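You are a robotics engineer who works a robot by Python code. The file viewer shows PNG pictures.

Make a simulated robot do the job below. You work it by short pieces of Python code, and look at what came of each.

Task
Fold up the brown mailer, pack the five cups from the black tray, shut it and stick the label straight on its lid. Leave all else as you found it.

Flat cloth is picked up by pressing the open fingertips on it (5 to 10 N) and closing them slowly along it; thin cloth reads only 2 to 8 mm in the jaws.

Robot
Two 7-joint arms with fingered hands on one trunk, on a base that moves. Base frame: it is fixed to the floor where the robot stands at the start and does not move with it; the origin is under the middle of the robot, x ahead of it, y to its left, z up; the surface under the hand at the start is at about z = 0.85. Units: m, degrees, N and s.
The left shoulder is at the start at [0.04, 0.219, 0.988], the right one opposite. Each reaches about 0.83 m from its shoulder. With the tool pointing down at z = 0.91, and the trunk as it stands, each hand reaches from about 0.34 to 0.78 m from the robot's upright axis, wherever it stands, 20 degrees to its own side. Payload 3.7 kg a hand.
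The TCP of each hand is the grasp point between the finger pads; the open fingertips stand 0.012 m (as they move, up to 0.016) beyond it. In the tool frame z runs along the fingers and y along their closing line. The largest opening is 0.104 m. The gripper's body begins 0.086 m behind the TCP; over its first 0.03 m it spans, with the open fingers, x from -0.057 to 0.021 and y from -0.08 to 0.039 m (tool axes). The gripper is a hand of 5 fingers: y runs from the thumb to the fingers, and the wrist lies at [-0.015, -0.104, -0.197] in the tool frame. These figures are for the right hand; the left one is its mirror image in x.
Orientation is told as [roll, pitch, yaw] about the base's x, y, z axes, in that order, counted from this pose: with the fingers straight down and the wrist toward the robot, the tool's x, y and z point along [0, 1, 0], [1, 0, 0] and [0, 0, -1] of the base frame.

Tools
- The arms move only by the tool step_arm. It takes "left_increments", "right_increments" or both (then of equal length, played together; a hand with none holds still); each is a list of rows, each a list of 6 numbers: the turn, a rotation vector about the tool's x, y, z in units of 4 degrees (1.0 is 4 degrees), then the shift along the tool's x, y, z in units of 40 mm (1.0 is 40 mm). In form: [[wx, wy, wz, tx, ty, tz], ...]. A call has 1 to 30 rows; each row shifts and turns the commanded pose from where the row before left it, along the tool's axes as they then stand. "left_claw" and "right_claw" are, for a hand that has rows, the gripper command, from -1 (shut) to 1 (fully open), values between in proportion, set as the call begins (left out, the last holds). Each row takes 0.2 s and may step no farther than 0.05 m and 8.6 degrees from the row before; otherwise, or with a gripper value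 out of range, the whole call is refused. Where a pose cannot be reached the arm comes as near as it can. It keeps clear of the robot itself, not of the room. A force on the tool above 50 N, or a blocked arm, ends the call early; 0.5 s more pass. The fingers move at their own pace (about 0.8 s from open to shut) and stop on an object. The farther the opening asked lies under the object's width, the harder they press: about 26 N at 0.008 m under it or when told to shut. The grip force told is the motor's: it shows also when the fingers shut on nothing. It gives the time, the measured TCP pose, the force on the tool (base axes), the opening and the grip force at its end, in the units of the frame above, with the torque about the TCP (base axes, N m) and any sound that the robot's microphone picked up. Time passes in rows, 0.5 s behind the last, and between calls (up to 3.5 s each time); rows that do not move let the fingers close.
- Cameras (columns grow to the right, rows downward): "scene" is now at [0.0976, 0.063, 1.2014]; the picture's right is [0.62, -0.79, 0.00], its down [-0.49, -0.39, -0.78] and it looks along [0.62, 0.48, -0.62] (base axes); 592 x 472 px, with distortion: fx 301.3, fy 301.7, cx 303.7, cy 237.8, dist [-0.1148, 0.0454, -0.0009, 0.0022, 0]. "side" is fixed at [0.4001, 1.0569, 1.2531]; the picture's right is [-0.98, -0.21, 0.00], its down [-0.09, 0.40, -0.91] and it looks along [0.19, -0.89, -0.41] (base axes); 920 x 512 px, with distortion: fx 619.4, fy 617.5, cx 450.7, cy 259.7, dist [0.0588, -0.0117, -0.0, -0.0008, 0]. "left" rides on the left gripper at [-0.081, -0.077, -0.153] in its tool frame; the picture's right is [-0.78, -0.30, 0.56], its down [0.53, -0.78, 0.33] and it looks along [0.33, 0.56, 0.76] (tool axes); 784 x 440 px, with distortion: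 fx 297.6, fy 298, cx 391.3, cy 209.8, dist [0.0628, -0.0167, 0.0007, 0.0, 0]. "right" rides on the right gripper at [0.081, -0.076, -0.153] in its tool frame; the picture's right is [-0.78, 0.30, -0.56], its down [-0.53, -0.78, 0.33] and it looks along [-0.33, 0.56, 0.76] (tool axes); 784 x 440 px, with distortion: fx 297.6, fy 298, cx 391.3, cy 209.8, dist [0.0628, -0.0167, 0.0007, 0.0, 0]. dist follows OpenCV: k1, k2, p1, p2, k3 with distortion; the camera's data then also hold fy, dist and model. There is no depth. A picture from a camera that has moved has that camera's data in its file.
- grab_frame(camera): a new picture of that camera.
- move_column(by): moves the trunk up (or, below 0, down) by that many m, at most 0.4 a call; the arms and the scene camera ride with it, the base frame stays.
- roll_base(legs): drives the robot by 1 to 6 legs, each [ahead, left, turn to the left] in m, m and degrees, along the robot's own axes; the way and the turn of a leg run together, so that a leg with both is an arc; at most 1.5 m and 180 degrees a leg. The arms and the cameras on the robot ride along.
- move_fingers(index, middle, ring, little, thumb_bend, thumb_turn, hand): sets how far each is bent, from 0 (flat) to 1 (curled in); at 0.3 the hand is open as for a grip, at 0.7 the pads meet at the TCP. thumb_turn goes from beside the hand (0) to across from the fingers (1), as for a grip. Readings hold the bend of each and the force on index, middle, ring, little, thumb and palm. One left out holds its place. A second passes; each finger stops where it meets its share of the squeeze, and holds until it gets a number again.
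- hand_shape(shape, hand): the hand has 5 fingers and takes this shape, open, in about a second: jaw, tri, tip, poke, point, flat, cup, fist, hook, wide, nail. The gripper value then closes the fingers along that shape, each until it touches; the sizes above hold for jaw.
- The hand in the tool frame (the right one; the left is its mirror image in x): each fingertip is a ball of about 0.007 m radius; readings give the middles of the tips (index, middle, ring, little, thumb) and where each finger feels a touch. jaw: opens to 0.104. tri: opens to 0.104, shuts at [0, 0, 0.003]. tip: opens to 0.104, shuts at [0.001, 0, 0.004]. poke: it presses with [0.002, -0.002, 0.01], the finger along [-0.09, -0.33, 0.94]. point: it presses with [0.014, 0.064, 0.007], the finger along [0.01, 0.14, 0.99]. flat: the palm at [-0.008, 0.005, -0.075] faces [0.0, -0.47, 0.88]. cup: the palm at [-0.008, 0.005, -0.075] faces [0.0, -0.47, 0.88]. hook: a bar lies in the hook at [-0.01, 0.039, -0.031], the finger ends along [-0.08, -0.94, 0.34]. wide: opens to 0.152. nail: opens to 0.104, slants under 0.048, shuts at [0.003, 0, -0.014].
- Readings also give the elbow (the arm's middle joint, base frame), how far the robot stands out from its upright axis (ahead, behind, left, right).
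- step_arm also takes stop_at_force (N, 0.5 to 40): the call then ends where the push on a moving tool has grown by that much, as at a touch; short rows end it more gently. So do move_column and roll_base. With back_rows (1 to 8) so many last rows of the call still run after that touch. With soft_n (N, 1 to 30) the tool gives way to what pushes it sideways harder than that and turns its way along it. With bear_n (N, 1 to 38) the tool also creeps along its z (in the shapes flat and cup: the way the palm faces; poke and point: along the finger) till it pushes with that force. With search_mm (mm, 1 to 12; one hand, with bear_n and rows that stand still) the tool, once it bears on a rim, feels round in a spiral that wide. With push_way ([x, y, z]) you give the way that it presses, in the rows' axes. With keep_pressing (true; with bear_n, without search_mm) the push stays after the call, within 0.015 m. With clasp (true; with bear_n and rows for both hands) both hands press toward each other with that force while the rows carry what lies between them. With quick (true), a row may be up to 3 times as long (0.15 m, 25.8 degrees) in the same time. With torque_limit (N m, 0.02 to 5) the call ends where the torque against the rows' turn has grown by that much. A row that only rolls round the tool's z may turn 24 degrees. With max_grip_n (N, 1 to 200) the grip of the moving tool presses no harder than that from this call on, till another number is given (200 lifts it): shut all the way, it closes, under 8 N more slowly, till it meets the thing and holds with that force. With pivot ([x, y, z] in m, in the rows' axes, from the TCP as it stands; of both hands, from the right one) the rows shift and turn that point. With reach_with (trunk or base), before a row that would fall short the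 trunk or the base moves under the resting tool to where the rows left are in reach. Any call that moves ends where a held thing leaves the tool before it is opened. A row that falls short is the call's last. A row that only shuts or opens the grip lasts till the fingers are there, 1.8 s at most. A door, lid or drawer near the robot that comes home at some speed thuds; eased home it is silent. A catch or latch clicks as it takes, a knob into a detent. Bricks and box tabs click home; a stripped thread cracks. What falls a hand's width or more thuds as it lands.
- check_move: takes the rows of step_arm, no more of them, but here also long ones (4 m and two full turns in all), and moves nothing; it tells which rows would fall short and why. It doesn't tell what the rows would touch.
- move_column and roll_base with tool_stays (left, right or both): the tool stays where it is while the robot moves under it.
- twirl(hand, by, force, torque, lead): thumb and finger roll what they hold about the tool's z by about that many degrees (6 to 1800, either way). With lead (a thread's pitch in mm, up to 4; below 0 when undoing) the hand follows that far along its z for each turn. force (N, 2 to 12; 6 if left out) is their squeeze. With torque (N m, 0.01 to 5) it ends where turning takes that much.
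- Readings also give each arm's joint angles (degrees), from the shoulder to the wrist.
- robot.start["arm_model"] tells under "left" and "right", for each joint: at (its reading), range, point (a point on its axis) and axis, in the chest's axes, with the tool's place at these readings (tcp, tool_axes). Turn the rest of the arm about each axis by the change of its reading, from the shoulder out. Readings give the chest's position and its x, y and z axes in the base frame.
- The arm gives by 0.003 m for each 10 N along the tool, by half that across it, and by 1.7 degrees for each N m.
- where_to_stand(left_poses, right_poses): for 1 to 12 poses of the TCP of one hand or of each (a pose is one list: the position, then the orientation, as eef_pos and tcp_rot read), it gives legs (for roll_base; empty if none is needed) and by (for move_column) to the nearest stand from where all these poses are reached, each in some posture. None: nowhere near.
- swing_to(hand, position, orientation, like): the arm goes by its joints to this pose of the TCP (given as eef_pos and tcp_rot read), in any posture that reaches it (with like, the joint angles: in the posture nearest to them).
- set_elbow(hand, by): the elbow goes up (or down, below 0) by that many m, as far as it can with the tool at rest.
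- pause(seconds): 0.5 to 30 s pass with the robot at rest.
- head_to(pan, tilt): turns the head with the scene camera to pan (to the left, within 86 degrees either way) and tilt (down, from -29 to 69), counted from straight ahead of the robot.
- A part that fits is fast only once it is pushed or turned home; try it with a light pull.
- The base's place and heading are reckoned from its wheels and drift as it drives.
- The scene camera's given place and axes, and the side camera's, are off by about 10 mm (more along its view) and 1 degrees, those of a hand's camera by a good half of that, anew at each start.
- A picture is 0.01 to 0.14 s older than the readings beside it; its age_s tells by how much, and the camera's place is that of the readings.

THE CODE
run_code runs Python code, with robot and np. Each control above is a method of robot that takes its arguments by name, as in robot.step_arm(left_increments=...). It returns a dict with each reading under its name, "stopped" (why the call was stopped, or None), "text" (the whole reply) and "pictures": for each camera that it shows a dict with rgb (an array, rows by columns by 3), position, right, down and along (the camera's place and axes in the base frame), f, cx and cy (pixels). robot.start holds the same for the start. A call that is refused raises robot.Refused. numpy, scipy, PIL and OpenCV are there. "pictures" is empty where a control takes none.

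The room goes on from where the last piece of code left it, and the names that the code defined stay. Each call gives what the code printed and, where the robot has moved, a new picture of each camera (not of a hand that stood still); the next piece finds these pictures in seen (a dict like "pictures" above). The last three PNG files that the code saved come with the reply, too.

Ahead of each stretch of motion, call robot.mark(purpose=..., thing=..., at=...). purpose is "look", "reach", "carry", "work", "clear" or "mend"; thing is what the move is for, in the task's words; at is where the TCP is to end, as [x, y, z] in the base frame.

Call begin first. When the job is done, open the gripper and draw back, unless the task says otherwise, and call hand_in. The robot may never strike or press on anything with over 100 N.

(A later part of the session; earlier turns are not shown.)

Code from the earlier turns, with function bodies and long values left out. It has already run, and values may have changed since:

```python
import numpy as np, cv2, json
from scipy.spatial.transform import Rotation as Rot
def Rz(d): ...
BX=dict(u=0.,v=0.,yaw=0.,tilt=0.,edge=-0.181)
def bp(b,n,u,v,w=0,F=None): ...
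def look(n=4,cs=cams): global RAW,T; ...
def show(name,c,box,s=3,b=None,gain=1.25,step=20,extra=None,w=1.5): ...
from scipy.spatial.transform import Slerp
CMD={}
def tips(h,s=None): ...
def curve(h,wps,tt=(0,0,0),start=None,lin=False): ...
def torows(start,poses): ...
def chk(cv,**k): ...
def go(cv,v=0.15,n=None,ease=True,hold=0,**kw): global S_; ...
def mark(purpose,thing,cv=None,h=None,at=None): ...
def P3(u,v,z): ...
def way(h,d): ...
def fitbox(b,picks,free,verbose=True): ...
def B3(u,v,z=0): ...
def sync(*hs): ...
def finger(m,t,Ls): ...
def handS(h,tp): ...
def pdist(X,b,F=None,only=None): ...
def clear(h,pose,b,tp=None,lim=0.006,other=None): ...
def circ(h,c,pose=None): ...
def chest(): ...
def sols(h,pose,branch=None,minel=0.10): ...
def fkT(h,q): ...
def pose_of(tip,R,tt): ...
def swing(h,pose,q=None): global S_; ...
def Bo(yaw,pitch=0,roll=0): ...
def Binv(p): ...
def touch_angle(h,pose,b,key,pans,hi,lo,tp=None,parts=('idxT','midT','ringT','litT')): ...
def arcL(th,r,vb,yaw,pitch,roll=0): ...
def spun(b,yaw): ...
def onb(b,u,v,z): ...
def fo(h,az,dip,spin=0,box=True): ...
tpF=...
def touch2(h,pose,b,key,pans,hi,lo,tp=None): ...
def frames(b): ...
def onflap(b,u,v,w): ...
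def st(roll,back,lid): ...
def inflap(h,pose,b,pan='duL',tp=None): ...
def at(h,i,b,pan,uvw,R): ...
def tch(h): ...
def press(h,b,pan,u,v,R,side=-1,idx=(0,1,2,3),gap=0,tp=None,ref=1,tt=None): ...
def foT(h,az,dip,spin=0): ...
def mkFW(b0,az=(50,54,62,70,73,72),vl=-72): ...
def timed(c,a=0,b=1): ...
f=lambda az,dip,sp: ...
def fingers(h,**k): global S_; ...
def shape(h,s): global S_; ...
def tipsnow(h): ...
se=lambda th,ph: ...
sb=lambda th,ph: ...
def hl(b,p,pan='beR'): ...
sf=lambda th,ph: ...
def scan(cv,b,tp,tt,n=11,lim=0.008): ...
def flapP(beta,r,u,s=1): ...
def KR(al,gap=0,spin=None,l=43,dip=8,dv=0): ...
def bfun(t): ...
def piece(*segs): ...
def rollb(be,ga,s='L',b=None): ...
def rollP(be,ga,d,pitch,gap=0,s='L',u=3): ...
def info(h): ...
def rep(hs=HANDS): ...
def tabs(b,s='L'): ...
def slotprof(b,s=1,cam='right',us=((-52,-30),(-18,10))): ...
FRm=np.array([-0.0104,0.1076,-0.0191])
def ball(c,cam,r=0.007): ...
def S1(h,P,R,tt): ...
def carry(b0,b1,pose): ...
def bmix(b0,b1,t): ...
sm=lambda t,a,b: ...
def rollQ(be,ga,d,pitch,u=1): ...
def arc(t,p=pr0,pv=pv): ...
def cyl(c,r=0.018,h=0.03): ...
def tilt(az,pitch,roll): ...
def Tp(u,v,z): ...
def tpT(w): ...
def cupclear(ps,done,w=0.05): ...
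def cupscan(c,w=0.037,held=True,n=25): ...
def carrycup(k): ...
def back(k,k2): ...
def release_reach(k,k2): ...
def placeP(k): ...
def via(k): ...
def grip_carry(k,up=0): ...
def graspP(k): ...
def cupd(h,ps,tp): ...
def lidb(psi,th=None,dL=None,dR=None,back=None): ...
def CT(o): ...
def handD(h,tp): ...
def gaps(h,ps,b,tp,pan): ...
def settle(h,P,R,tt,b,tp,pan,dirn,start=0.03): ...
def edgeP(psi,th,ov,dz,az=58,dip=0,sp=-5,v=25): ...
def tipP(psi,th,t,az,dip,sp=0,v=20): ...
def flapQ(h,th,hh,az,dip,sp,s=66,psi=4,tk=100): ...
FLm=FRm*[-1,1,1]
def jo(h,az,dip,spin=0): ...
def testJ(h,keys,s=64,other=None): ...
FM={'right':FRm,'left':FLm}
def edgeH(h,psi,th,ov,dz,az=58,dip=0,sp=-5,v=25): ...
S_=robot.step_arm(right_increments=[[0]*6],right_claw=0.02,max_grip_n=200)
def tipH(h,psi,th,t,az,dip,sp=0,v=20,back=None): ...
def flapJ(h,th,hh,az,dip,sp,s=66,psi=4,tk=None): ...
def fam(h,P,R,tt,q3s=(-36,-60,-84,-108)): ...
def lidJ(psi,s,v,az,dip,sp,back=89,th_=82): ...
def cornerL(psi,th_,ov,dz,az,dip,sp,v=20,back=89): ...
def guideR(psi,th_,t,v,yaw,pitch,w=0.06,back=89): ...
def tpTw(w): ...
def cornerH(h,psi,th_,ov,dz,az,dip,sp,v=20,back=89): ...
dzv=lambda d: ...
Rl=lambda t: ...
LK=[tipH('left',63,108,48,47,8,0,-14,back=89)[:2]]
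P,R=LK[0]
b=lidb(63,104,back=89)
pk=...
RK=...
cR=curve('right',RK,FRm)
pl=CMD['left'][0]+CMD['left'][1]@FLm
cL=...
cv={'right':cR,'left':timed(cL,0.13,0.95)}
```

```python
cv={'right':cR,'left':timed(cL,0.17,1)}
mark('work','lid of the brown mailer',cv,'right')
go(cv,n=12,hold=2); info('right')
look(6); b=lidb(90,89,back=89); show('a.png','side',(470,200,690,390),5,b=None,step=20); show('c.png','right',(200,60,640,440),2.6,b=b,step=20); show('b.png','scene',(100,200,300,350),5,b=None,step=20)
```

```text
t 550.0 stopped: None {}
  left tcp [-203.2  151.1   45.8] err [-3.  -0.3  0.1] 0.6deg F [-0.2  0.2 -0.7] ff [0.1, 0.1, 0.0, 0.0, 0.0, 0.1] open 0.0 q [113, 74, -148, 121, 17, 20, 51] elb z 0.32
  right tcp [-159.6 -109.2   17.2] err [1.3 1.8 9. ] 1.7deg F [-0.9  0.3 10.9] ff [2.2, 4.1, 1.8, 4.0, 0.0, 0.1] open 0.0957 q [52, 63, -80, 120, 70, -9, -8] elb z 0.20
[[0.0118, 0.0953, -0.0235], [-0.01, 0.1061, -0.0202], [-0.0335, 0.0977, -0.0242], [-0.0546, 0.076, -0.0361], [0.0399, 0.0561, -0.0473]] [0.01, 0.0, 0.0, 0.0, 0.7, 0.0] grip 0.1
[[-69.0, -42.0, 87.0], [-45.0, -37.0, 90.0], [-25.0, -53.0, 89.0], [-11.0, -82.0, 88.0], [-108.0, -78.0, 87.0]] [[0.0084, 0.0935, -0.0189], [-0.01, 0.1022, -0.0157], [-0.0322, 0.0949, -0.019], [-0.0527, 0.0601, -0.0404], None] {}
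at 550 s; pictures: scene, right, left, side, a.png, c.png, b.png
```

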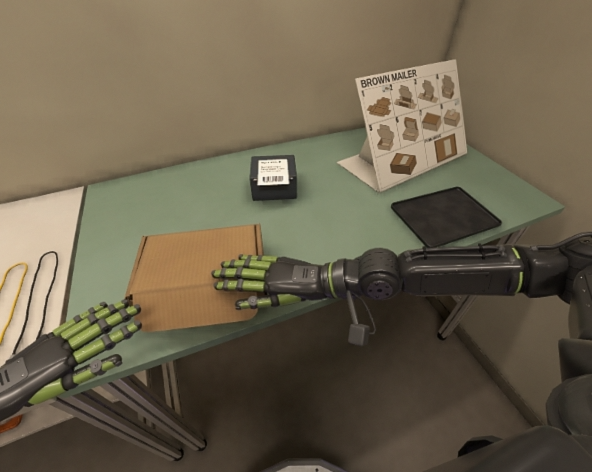

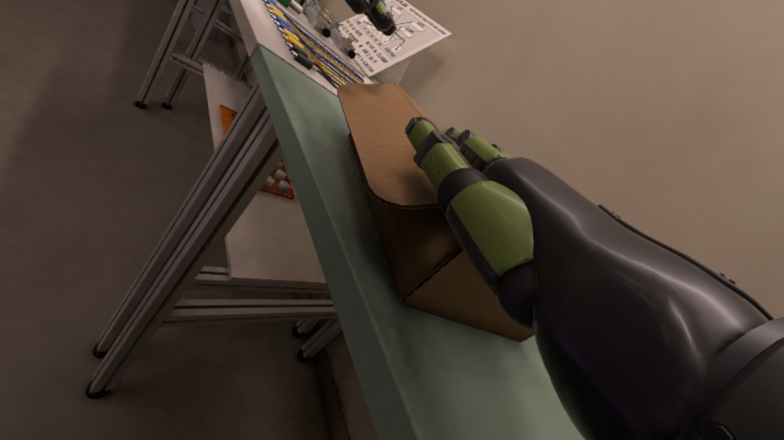

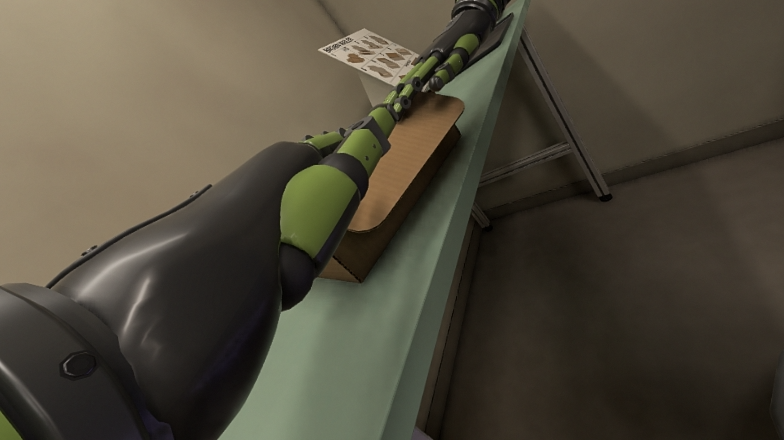

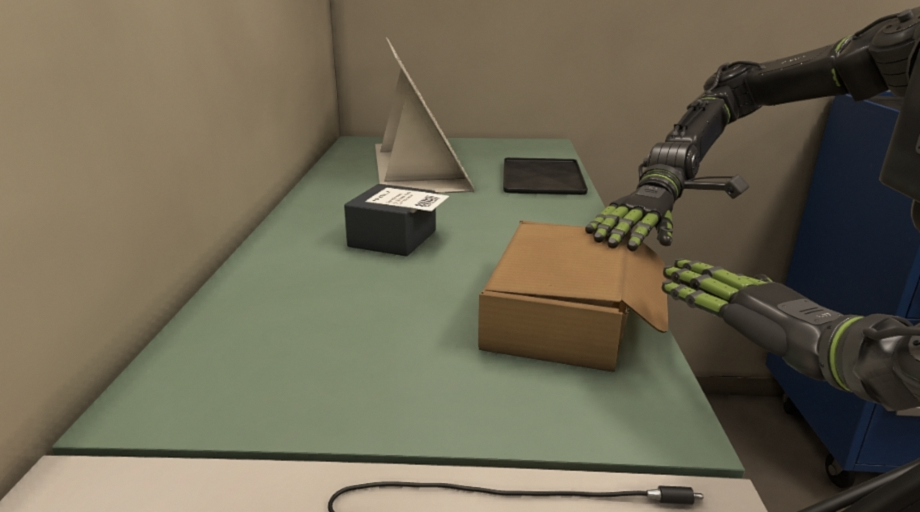

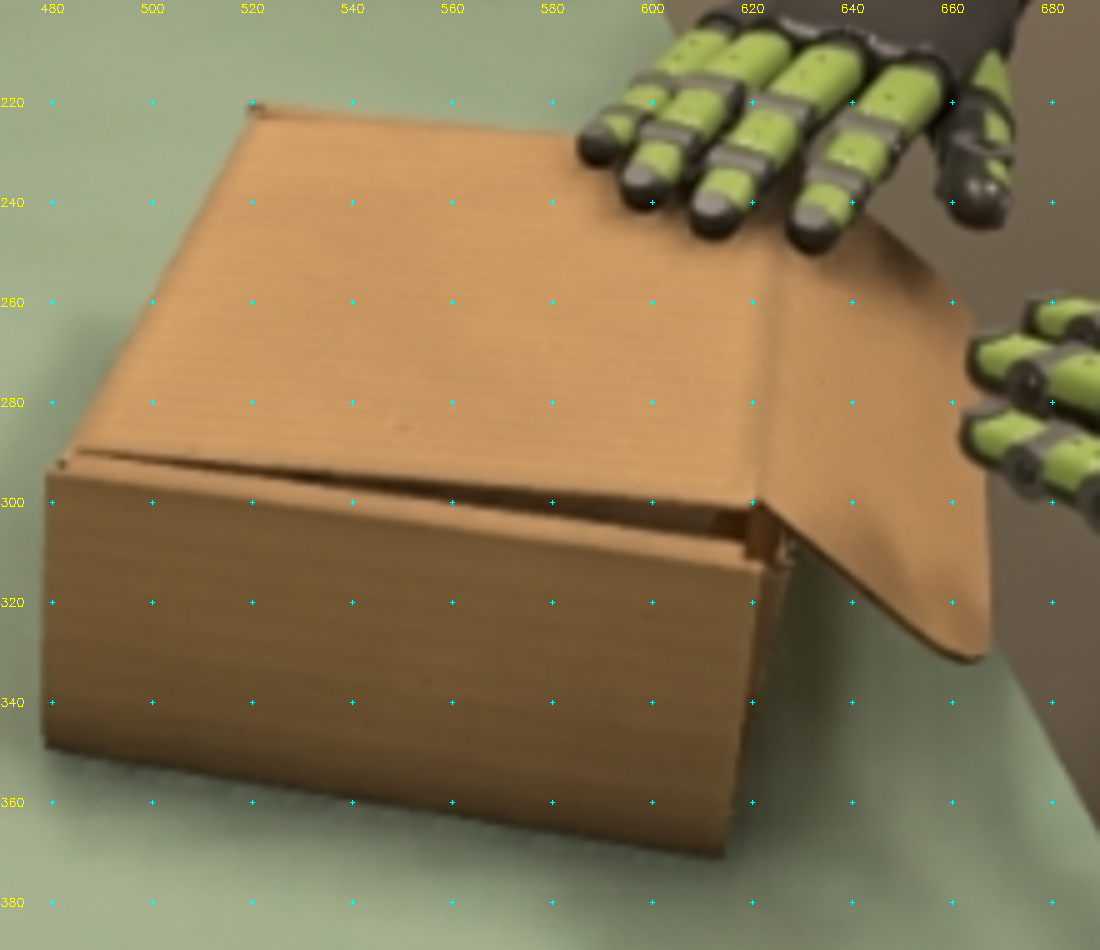

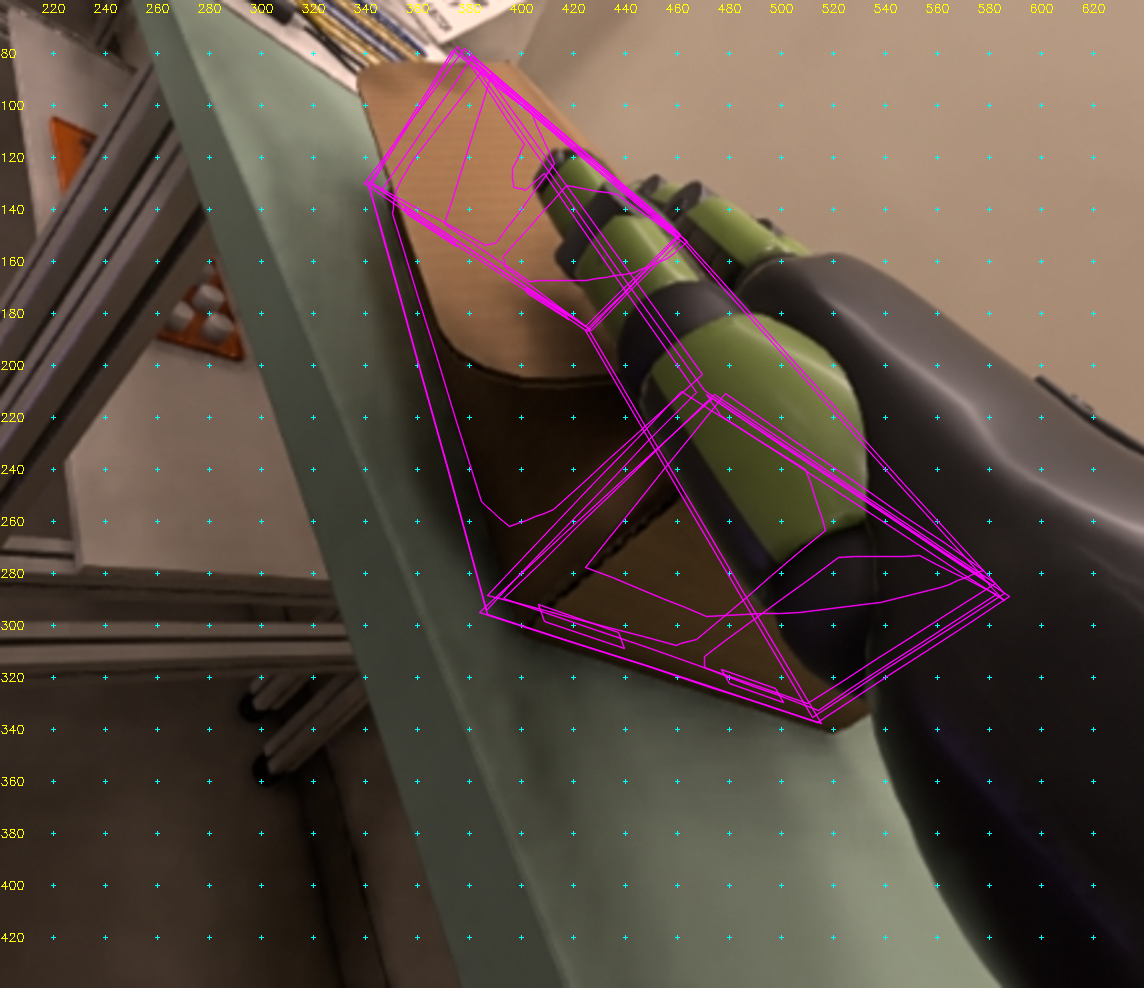

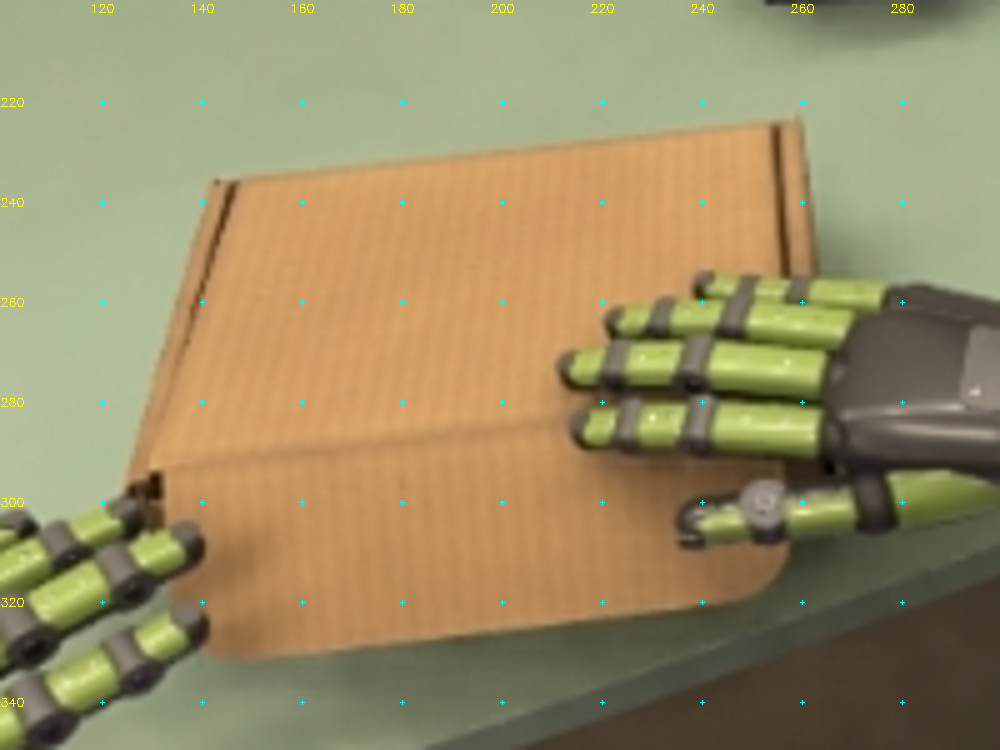

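```python
b=lidb(87,38,back=89); b['yaw']=-14; b['u']=-0.05
pk=[('side','tuck',302,106,-1.5,(622,300)),('side','outL',-78,120.7,-1.5,(614.5,371)),('side','outL',78,120.7,-1.5,(478.5,349)),('side','outL',78,194.7,-1.5,(479,293.5)),('side','outR',78,-194.7,-1.5,(519.5,220.5)),('side','front',-150,118,0,(626.5,312.5)),('side','tuck',368,92,0,(666.5,330)),('right','outR',-78,-120.7,-1.5,(401,303.5)),('right','outR',78,-120.7,-1.5,(521,341)),('scene','outL',78,194.7,-1.5,(142,236)),('scene','outR',78,-194.7,-1.5,(260,223.5)),('left','outL',-78,120.7,-1.5,(360,282))]
fitbox(b,pk,['u','v','yaw','lid','tuck','front'])
print('psi',b['lid']+b['back']-90); BX.update(b)
print(np.round(Binv(tips('left'))).tolist(),np.round(Binv(tips('right'))).tolist())
b=lidb(60,75)
for az,dip,sp in((85,25,60),(90,25,60),(90,30,45),(80,35,50),(95,20,70),(85,40,40)):
    R=fo('right',az,dip,sp); P=settle('right',B3(85,15,42),R,FRm,b,tpF['right'],'back',-Rz(BX['yaw'])[:,0],start=0.05); ps=(P-R@FRm,R)
    print(az,dip,sp,np.round(Binv(P)).astype(int).tolist(),{a:(float(v[0]),v[1]) for a,v in gaps('right',ps,b,tpF['right'],'back')[1].items() if v[0]<6},{a:c for a,c in clear('right',ps,b,tpF['right'],lim=0.012).items() if not a.endswith('back')},fam('right',P,R,FRm,(-48,-84)))
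```

```text
{'u': -0.0483, 'v': -0.02, 'yaw': -12.8872, 'lid': 89.3029, 'tuck': 34.4168, 'front': 85.3433} [-3.7 -0.1  0.  -1.2  0.1 -0.6  0.6 -0.3 -0.4 -0.8  0.1 -0.9  0.   0.1
 -0.7 -0.2  0.5 -0.8  0.1 -0.1 -0.6 -0.8  3.6  2.1]
psi 88.30287289460483
[[-156.0, 71.0, 112.0], [-133.0, 75.0, 118.0], [-119.0, 96.0, 117.0], [-117.0, 130.0, 117.0], [-207.0, 89.0, 116.0]] [[-81.0, -42.0, 87.0], [-57.0, -38.0, 90.0], [-37.0, -54.0, 89.0], [-24.0, -83.0, 88.0], [-121.0, -78.0, 87.0]]
85 25 60 [107, 15, 42] {'palm': (0.0, [160, -119]), 'idx': (4.7, [139, 14])} {'idx/lid': 9, 'idxT/lid': 8, 'palm/lid': 2, 'mid/lid': 9, 'thb/lid': 2, 'thbT/lid': 6, 'palm/beR': 1, 'palm/duR': 3, 'thb/duR': 5, 'palm/outR': 0, 'palm/topR': 4, 'palm/inR': 4} [(46, [55, 27, -48, 63, 106, -69, -4]), (27, [71, 33, -84, 63, 137, -54, -14])]
90 25 60 [103, 15, 42] {'idx': (0.0, [139, 12])} {'idx/lid': 5, 'idxT/lid': 4, 'palm/lid': 8, 'mid/lid': 11, 'thb/lid': 4, 'thbT/lid': 6, 'palm/beR': 7, 'palm/duR': 8, 'thb/duR': 7, 'palm/outR': 7, 'palm/topR': 10, 'palm/inR': 10} [(40, [57, 24, -48, 56, 107, -75, -11]), (25, [72, 30, -84, 56, 139, -62, -20])]
90 30 45 [107, 15, 42] {'idx': (0.0, [135, 12])} {'idx/lid': 5, 'idxT/lid': 5, 'thb/lid': 1, 'thbT/lid': -1, 'thb/duR': 11} [(38, [60, 23, -48, 56, 99, -77, -20]), (34, [74, 29, -84, 56, 130, -62, -27])]
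80 35 50 [105, 15, 42] {'idx': (0.0, [137, 18])} {'idx/lid': 3, 'idxT/lid': 3, 'mid/lid': 10, 'palm/lid': 6, 'thb/lid': 4, 'thbT/lid': 3, 'palm/beR': 9, 'palm/duR': 7, 'palm/outR': 8, 'palm/topR': 10, 'palm/inR': 10} [(44, [56, 27, -48, 72, 90, -71, 6]), (46, [75, 34, -84, 72, 118, -52, 1])]
95 20 70 [99, 15, 42] {'idx': (0.0, [141, 10])} {'idx/lid': 7, 'idxT/lid': 4, 'palm/lid': 7, 'thb/lid': 6, 'thbT/lid': 10, 'palm/beR': 8, 'palm/duR': 8, 'thb/duR': 6, 'palm/outR': 7, 'thb/outR': 11, 'palm/topR': 10, 'thb/topR': 10, 'palm/inR': 10, 'thb/inR': 10, 'litT/table': 6} [(34, [59, 21, -48, 45, 115, -81, -13]), (16, [71, 26, -84, 45, 148, -72, -22])]
85 40 40 [108, 15, 42] {'idx': (0.0, [134, 16])} {'idx/lid': 3, 'idxT/lid': 3, 'thb/lid': 3, 'thbT/lid': 0} [(36, [61, 23, -48, 63, 86, -79, -8]), (49, [78, 29, -84, 63, 115, -62, -12])]
at 550 s; pictures: none, as the robot has not moved
```

```python
h='right'; sync('right')
b=lidb(58,75); Rb=fo(h,92,23,66); Pb=settle(h,B3(85,15,43),Rb,FRm,b,tpF[h],'back',-Rz(BX['yaw'])[:,0],start=0.05)+Rz(BX['yaw'])[:,0]*0.0015
print(np.round(Binv(Pb)),clear(h,(Pb-Rb@FRm,Rb),b,tpF[h],lim=0.012),np.round(Binv(CMD[h][0]+CMD[h][1]@FRm)))
R0_=CMD[h][1]; sl=Slerp([0,1],Rot.from_matrix([R0_,Rb])); Rs=lambda t:sl(t).as_matrix()
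cv={h:curve(h,[(B3(-48,-38,125),R0_),(B3(-15,-35,180),Rs(0.1)),(B3(55,-15,165),Rs(0.5)),(B3(110,8,105),Rs(0.9)),(B3(110,14,62),Rb),(Pb,Rb)],FRm)}
scan(cv,lambda t:lidb(88-33*sm(t,0,0.22),35+40*sm(t,0,0.2)),tpF,FM,n=13,lim=0.012); chk(cv,v=0.15)
```

```text
[102.  15.  43.] {'idx/back': 8, 'idxT/back': 2, 'palm/back': 7, 'idx/lid': 8, 'idxT/lid': 5, 'palm/lid': 8, 'thb/lid': 6, 'thbT/lid': 9, 'palm/beR': 8, 'palm/duR': 9, 'thb/duR': 8, 'palm/outR': 8, 'palm/topR': 11, 'palm/inR': 11, 'litT/table': 10} [-54. -34.  85.]
0.00 r [-54, -34, 85] {'idx/front': 9, 'idxT/front': 0, 'idx/lid': 8, 'idxT/lid': -1, 'mid/lid': 6, 'midT/lid': -3, 'ring/lid': 4, 'ringT/lid': -4, 'lit/lid': 7, 'litT/lid': -3, 'idx/tuck': 7, 'idxT/tuck': -3, 'mid/tuck': 10, 'midT/tuck': 9, 'ring/duR': 10, 'lit/duR': 11} 25
0.08 r [-50, -37, 116] {'idx/lid': 9, 'idxT/lid': 0, 'mid/lid': 11, 'midT/lid': 3, 'ringT/lid': 5, 'litT/lid': 9, 'idx/tuck': 9, 'idxT/tuck': 0, 'midT/tuck': 11} 22
0.17 r [-41, -38, 147] {'idx/lid': 9, 'idxT/lid': 6, 'mid/lid': -1, 'midT/lid': -6, 'ring/lid': 5, 'ringT/lid': 1, 'litT/lid': 8, 'idx/tuck': 6, 'idxT/tuck': -3, 'mid/tuck': -1, 'midT/tuck': -1, 'ring/tuck': 5, 'ring/duR': 5} 22
0.25 r [-23, -37, 176] {'idxT/lid': 6, 'idxT/tuck': 6} 24
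0.33 r [-4, -32, 179] {} 29
0.42 r [18, -26, 176] {} 36
0.50 r [41, -19, 170] {} 44
0.58 r [62, -13, 162] {} 53
0.67 r [84, -5, 147] {} 52
0.75 r [103, 3, 126] {} 46
0.83 r [110, 8, 103] {} 43
0.92 r [110, 13, 72] {} 42
1.00 r [102, 15, 43] {'idx/back': 8, 'idxT/back': 2, 'palm/back': 7, 'idx/lid': 8, 'idxT/lid': 5, 'palm/lid': 8, 'thb/lid': 5, 'thbT/lid': 8, 'palm/beR': 8, 'palm/duR': 9, 'thb/duR': 7, 'palm/outR': 8, 'palm/topR': 11, 'palm/inR': 11, 'litT/table': 10} 42
rows 15 every row is in reach
right fingertips at the last pose, as now bent (base frame): [[0.506, 0.316, 0.908], [0.519, 0.318, 0.886], [0.526, 0.301, 0.87], [0.529, 0.27, 0.859], [0.487, 0.285, 0.946]]
at 550 s; pictures: scene, side
```

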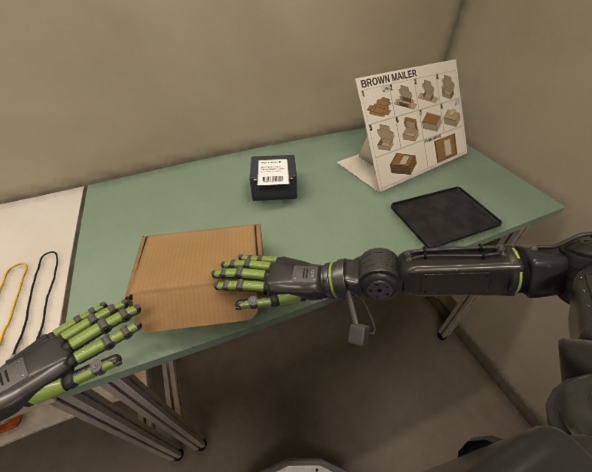

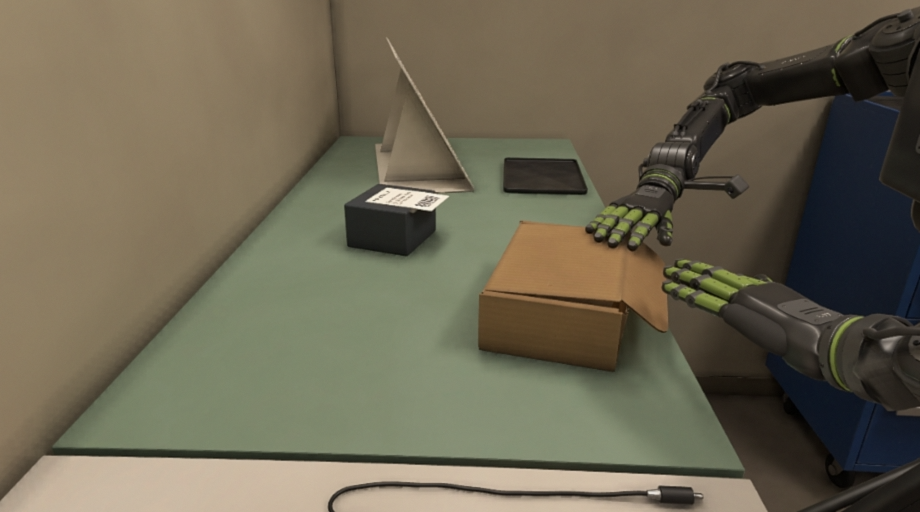

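```python
cv={h:curve(h,[(B3(-48,-38,125),R0_),(B3(-15,-35,180),Rs(0.1)),(B3(55,-15,165),Rs(0.5)),(B3(110,8,110),Rs(0.9)),(B3(112,14,66),Rb)],FRm)}
mark('mend','tuck flap of the brown mailer',cv,'right')
go(cv,v=0.15)
look(6); b=lidb(60,75); show('a.png','side',(440,180,700,390),4,b=b,step=20); show('c.png','left',(200,0,560,330),3,b=b,step=20); show('b.png','right',(0,0,784,440),1.5,b=b,step=50)
```

```text
t 553.1 stopped: None {}
  left tcp [-201.7  149.9   43.7] err [-1.4 -1.5 -2. ] 0.7deg F [-0.3 -1.2  0. ] ff [0.0, 0.0, 0.0, 0.1, 0.1, 0.1] open 0.0 q [112, 75, -146, 121, 15, 20, 53] elb z 0.32
  right tcp [-31.8 -92.5  65.7] err [-2.5 -3.5 -5.1] 0.6deg F [-0.  -0.2  0.1] ff [0.1, 0.0, 0.0, 0.0, 0.0, 0.0] open 0.0957 q [68, 29, -72, 52, 133, -71, -14] elb z 0.20
at 553 s; pictures: scene, right, side, a.png, c.png, b.png
```

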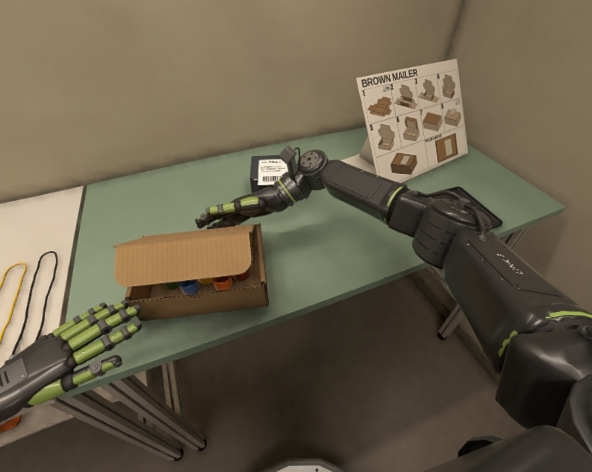

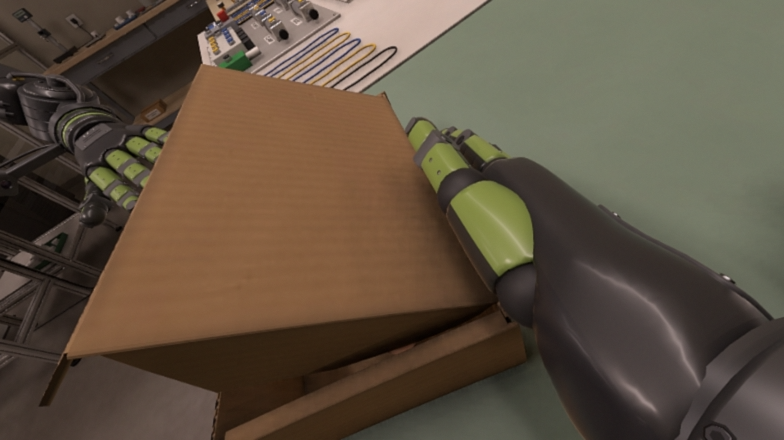

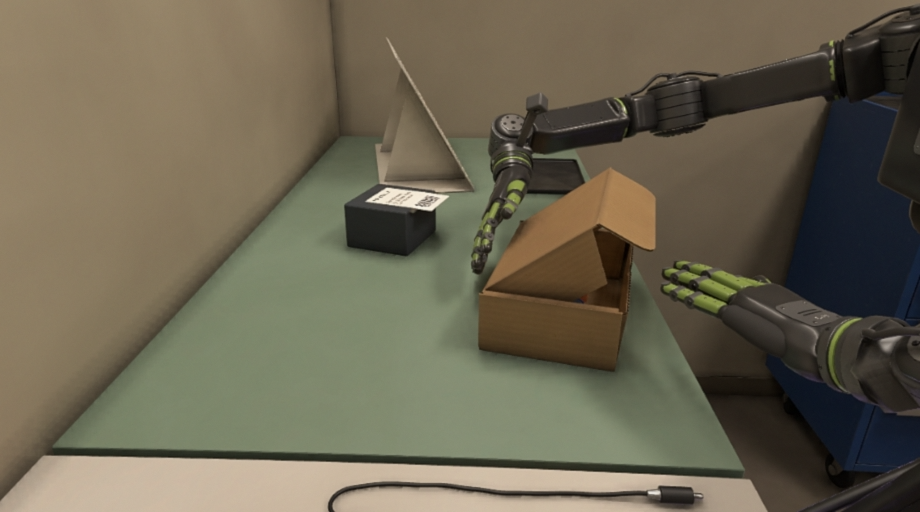

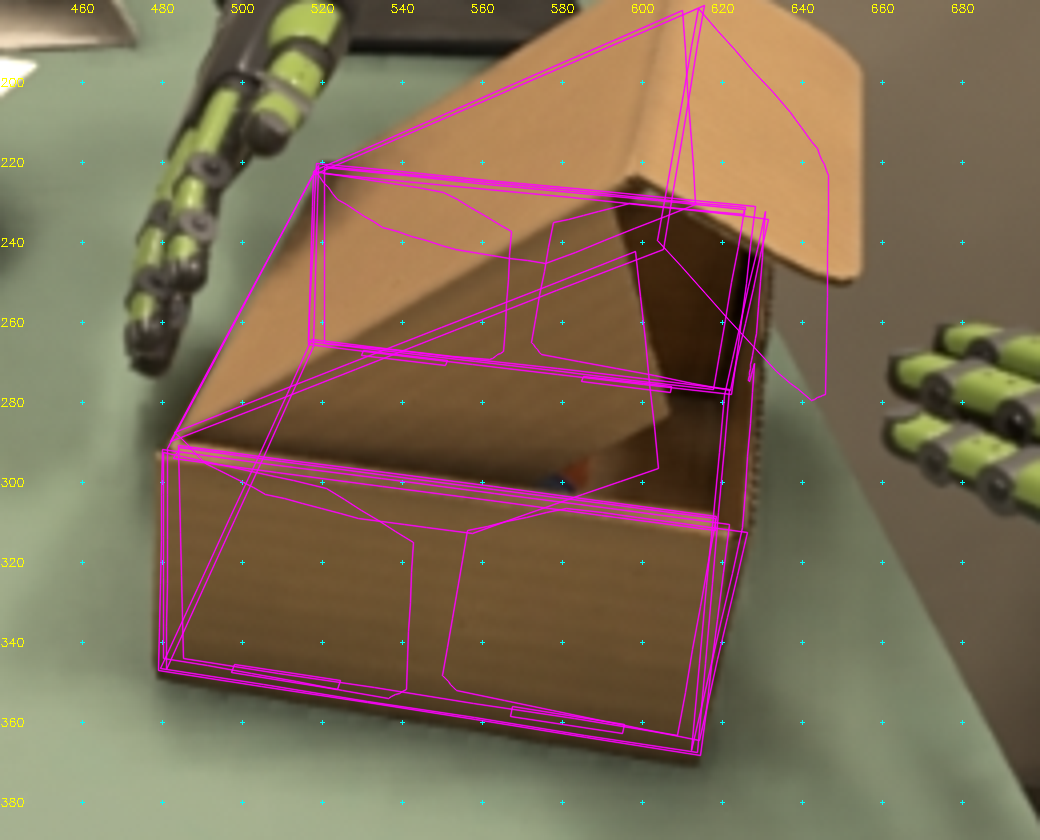

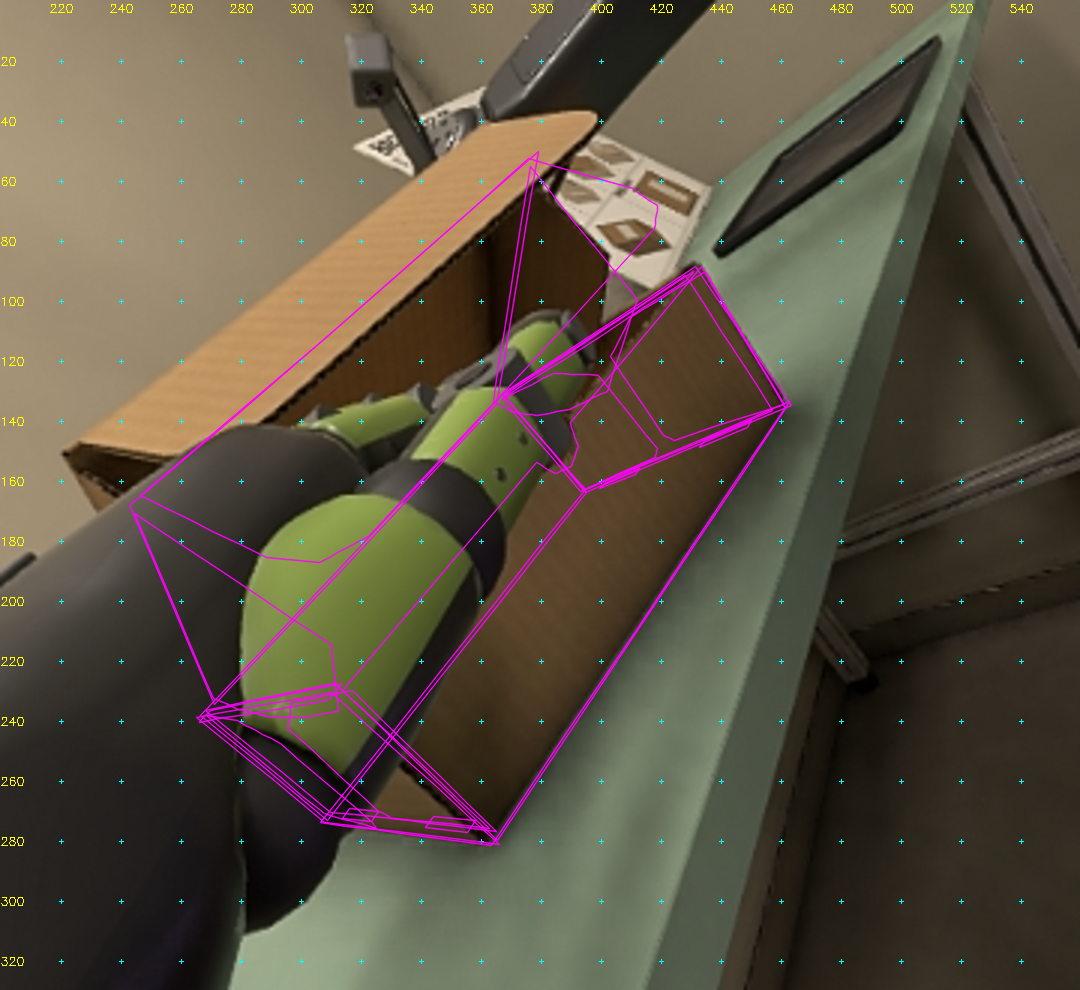

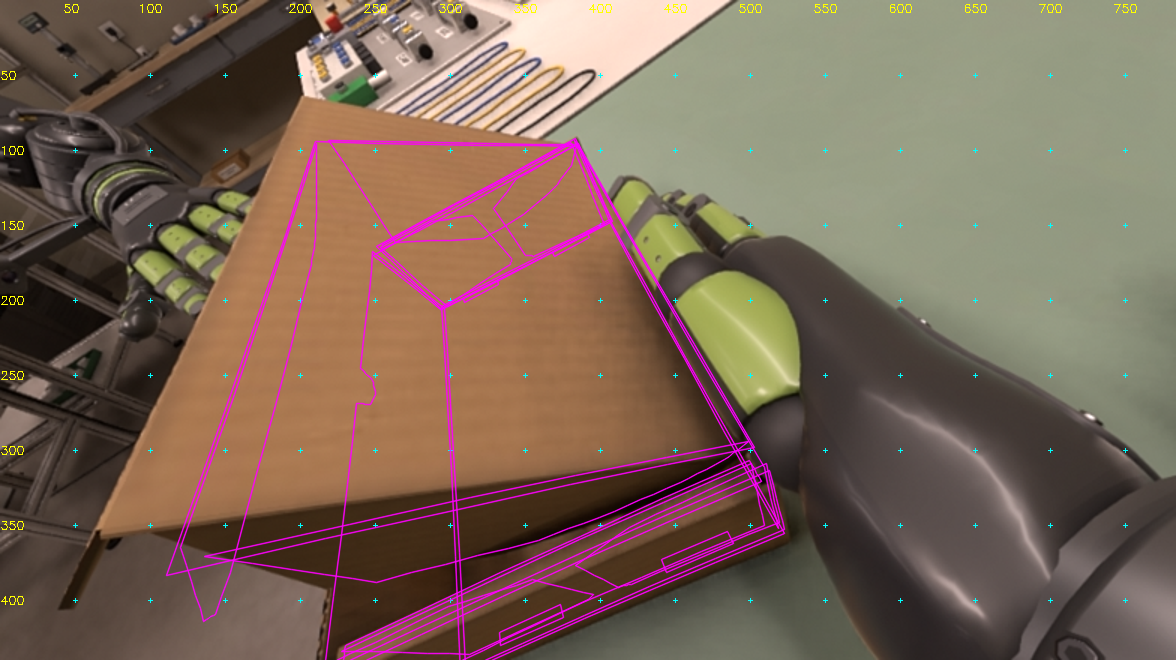

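```python
b=lidb(52,62,back=89)
pk=[('side','tuck',302,106,-1.5,(598.5,223)),('side','outL',-78,120.7,-1.5,(614.5,371)),('side','outL',78,120.7,-1.5,(478.5,349)),('side','outL',78,194.7,-1.5,(479,293.5)),('side','outR',78,-194.7,-1.5,(519.5,220.5)),('side','front',-150,118,0,(626.5,312.5)),('side','tuck',368,92,0,(654,248)),('side','duL',272,175,0,(606.5,282)),('right','lid',302,111,-1.5,(201.5,65)),('right','lid',302,-111,0,(65,354)),('right','outL',78,194.7,-1.5,(386,92)),('right','outR',78,-120.7,-1.5,(526,360)),('left','outR',-78,-120.7,-1.5,(463,134.5)),('left','outL',-78,120.7,-1.5,(362,281)),('left','lid',302,111,0,(221,151))]
fitbox(b,pk,['u','v','yaw','lid','tuck','front','back'])
print('psi',b['lid']+b['back']-90); BX.update(b)
print(np.round(Binv(tips('left'))).tolist(),np.round(Binv(tips('right'))).tolist())
h='right'; Rb=fo(h,92,23,70); Pb=settle(h,B3(85,15,45),Rb,FRm,BX,tpF[h],'back',-Rz(BX['yaw'])[:,0],start=0.05)+Rz(BX['yaw'])[:,0]*0.001
print(np.round(Binv(Pb)),clear(h,(Pb-Rb@FRm,Rb),BX,tpF[h],lim=0.012))
GK=[(52,60,54,52,7,0,-10),(53,80,47,51,7,0,-10),(54,100,40,50,7,0,-10),(56,117,35,49,7,0,-10),(63,116,36,49,7,0,-10),(71,112,37,49,7,0,-10)]
GP=[]
for k in GK:
    P,R,b=tipH('left',*k,back=89); ps=(P-R@FLm,R); GP.append((P,R))
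    print(k[:2],np.round(Binv(P)).astype(int).tolist(),{a:(float(v[0]),v[1][0]-302,v[1][1]) for a,v in gaps('left',ps,b,tpF['left'],'tuck')[1].items() if v[0]<5},{a:c for a,c in clear('left',ps,b,tpF['left'],lim=0.015).items() if not a.endswith('tuck')},'tip',np.round(Binv(bp(b,'tuck',370,0,-1.5))).tolist())
cL=curve('left',[(B3(-138,50,150),None),(B3(-118,18,172),GP[0][1]),GP[0]],FLm)
scan({'left':cL},BX,tpF,FM,n=9,lim=0.012)
chk({'left':curve('left',[(B3(-138,50,150),None),(B3(-118,18,172),GP[0][1])]+GP,FLm)},v=0.08)
```

```text
{'u': -0.0477, 'v': -0.0195, 'yaw': -13.2241, 'lid': 49.8773, 'tuck': 63.2958, 'front': 84.4854, 'back': 91.8726} [-0.4 -1.9 -1.1 -0.9 -0.9 -0.7 -0.4 -0.4 -0.3 -0.8  0.1 -0.3  0.1  0.1
 -0.2 -0.1 -1.6 -1.8  0.3  1.6 -2.8 -2.  -1.  -2.2  1.  -0.8  1.   3.4
  0.1  3.9]
psi 51.749968268192845
[[-155.0, 69.0, 110.0], [-132.0, 72.0, 116.0], [-119.0, 94.0, 115.0], [-117.0, 128.0, 114.0], [-206.0, 86.0, 114.0]] [[97.0, 6.0, 82.0], [110.0, 8.0, 60.0], [112.0, -8.0, 43.0], [123.0, -39.0, 34.0], [81.0, -28.0, 121.0]]
[97. 15. 45.] {'idx/back': 8, 'idxT/back': 1, 'palm/back': 5, 'idx/lid': 8, 'idxT/lid': 3, 'palm/lid': 7, 'thb/lid': 7, 'thbT/lid': 11, 'palm/beR': 6, 'palm/duR': 8, 'thb/duR': 8, 'palm/outR': 2, 'palm/topR': 6, 'palm/inR': 7, 'litT/table': 12}
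(52, 60) [-96, 10, 162] {'lit': (-0.0, 44, 67), 'ring': (0.5, 45, 33)} {} tip [-104.0, 0.0, 144.0]
(53, 80) [-88, 10, 147] {'lit': (-0.0, 41, 67), 'ring': (0.5, 41, 33)} {} tip [-93.0, 0.0, 121.0]
(54, 100) [-78, 10, 136] {'lit': (0.0, 38, 67), 'ring': (0.0, 37, 33)} {} tip [-75.0, -0.0, 103.0]
(56, 117) [-69, 10, 127] {'ring': (0.0, 36, 34), 'lit': (0.6, 36, 68)} {} tip [-56.0, -0.0, 92.0]
(63, 116) [-75, 10, 108] {'ring': (0.0, 38, 34), 'lit': (0.6, 38, 68)} {} tip [-59.0, 0.0, 76.0]
(71, 112) [-80, 10, 86] {'ring': (-0.0, 39, 34), 'lit': (0.6, 39, 68)} {'mid/front': 14, 'midT/front': 4, 'ring/front': 9, 'ringT/front': 7, 'lit/front': 11, 'litT/front': 7} tip [-62.0, 0.0, 56.0]
0.00 l [-130, 74, 119] {} 23
0.12 l [-136, 66, 131] {} 20
0.25 l [-138, 58, 141] {} 18
0.38 l [-138, 49, 151] {} 16
0.50 l [-134, 39, 160] {} 15
0.62 l [-127, 28, 168] {} 14
0.75 l [-119, 19, 172] {} 14
0.88 l [-109, 13, 170] {} 15
1.00 l [-96, 10, 162] {'midT/tuck': 8, 'ringT/tuck': 1, 'litT/tuck': 0} 18
rows 13 every row is in reach
left fingertips at the last pose, as now bent (base frame): [[0.312, 0.328, 0.927], [0.336, 0.331, 0.932], [0.349, 0.352, 0.932], [0.351, 0.385, 0.93], [0.261, 0.346, 0.929]]
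at 553 s; pictures: scene, side
```

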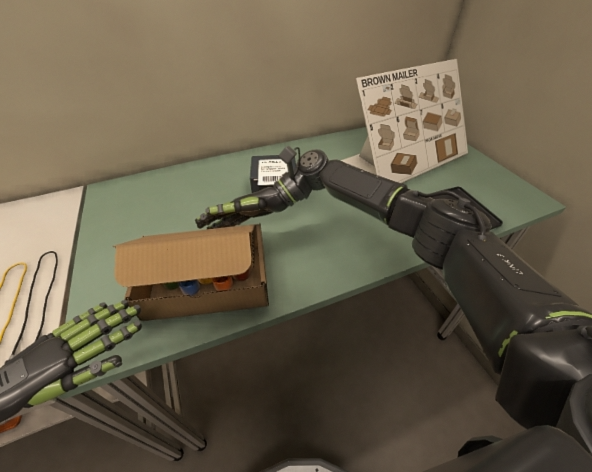

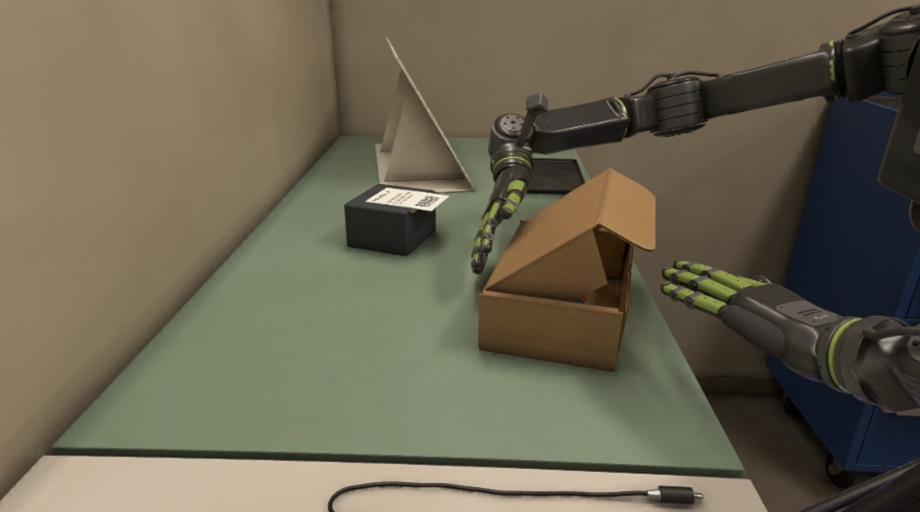

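```python
GK=[(52,60,55,52,7,0,-2),(52.5,80,47,51,7,0,-2),(53.5,100,40,50,7,0,-2),(55.5,117,35,49,7,0,-2),(63,116,36,49,7,0,-2),(71,112,36,49,7,0,-2)]
GP=[tipH('left',*k,back=90)[:2] for k in GK]
cv={'left':curve('left',[(B3(-138,48,150),None),(B3(-118,12,173),GP[0][1]),(GP[0][0]+dzv(4),GP[0][1])],FLm),'right':curve('right',[(B3(106,17,52),Rb),(B3(100.5,17,50),Rb)],FRm)}
mark('mend','tuck flap of the brown mailer',at=GP[3][0]-GP[3][1]@FLm)
go(cv,v=0.09)
if not S_['stopped']:
    go({'left':curve('left',GP[:4],FLm)},v=0.04,hold=1)
info('left'); info('right')
look(6); b=lidb(56,112,back=90); show('a.png','side',(440,180,700,390),4,b=None,step=20); show('c.png','left',(200,0,560,330),3,b=b,step=20); show('b.png','right',(0,0,784,440),1.5,b=b,step=50)
```

```text
t 555.4 stopped: None {}
  left tcp [-188.1   71.2   89.6] err [-2.2 -1.9 -1.3] 0.8deg F [ 0.6  0.5 -0.1] ff [0.1, 0.1, 0.0, 0.1, 0.1, 0.1] open 0.0 q [102, 67, -126, 128, 12, 4, 65] elb z 0.32
  right tcp [-43.1 -83.6  51.4] err [-2.4 -3.1 -8.6] 0.4deg F [0.1 0.7 0. ] ff [0.0, 0.0, 0.1, 0.0, 0.0, 0.0] open 0.0957 q [66, 30, -72, 55, 133, -68, -10] elb z 0.19
t 557.3 stopped: None {}
  left tcp [-164.1   63.7   51.7] err [-2.3 -0.6 -1.9] 0.5deg F [-1.3 -0.5  0.6] ff [0.0, 0.1, 0.8, 0.5, 0.0, 0.0] open 0.0 q [81, 64, -109, 122, 11, 1, 60] elb z 0.27
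  right tcp [-42.8 -83.6  51.7] err [-2.1 -3.1 -8.3] 0.5deg F [ 1.3 -0.3  0.2] ff [0.6, 0.0, 0.0, 0.0, 0.0, 0.1] open 0.0 q [66, 30, -72, 55, 133, -68, -10] elb z 0.19
[[-0.0117, 0.0944, -0.0212], [0.0093, 0.106, -0.0193], [0.0319, 0.0982, -0.0258], [0.0547, 0.0759, -0.0372], [-0.0412, 0.0572, -0.0473]] [0.01, 0.0, 0.0, 0.0, 0.32, 0.0] grip 0.0
[[-96.0, -4.0, 121.0], [-73.0, 2.0, 125.0], [-63.0, 24.0, 126.0], [-62.0, 58.0, 124.0], [-148.0, 11.0, 123.0]] [None, None, [0.037, 0.1029, -0.0218], [0.0601, 0.0801, -0.0352], None] {}
[[0.0126, 0.0976, -0.0257], [-0.011, 0.106, -0.0197], [-0.0318, 0.095, -0.0201], [-0.0546, 0.076, -0.0361], [0.0399, 0.0561, -0.0473]] [0.0, 0.0, 0.01, 0.0, 0.7, 0.0] grip 0.1
[[90.0, 11.0, 65.0], [99.0, 12.0, 41.0], [100.0, -5.0, 24.0], [109.0, -36.0, 14.0], [73.0, -23.0, 104.0]] [[0.014, 0.0925, -0.0196], None, None, None, None] {}
at 557 s; pictures: scene, right, left, side, a.png, c.png, b.png
```

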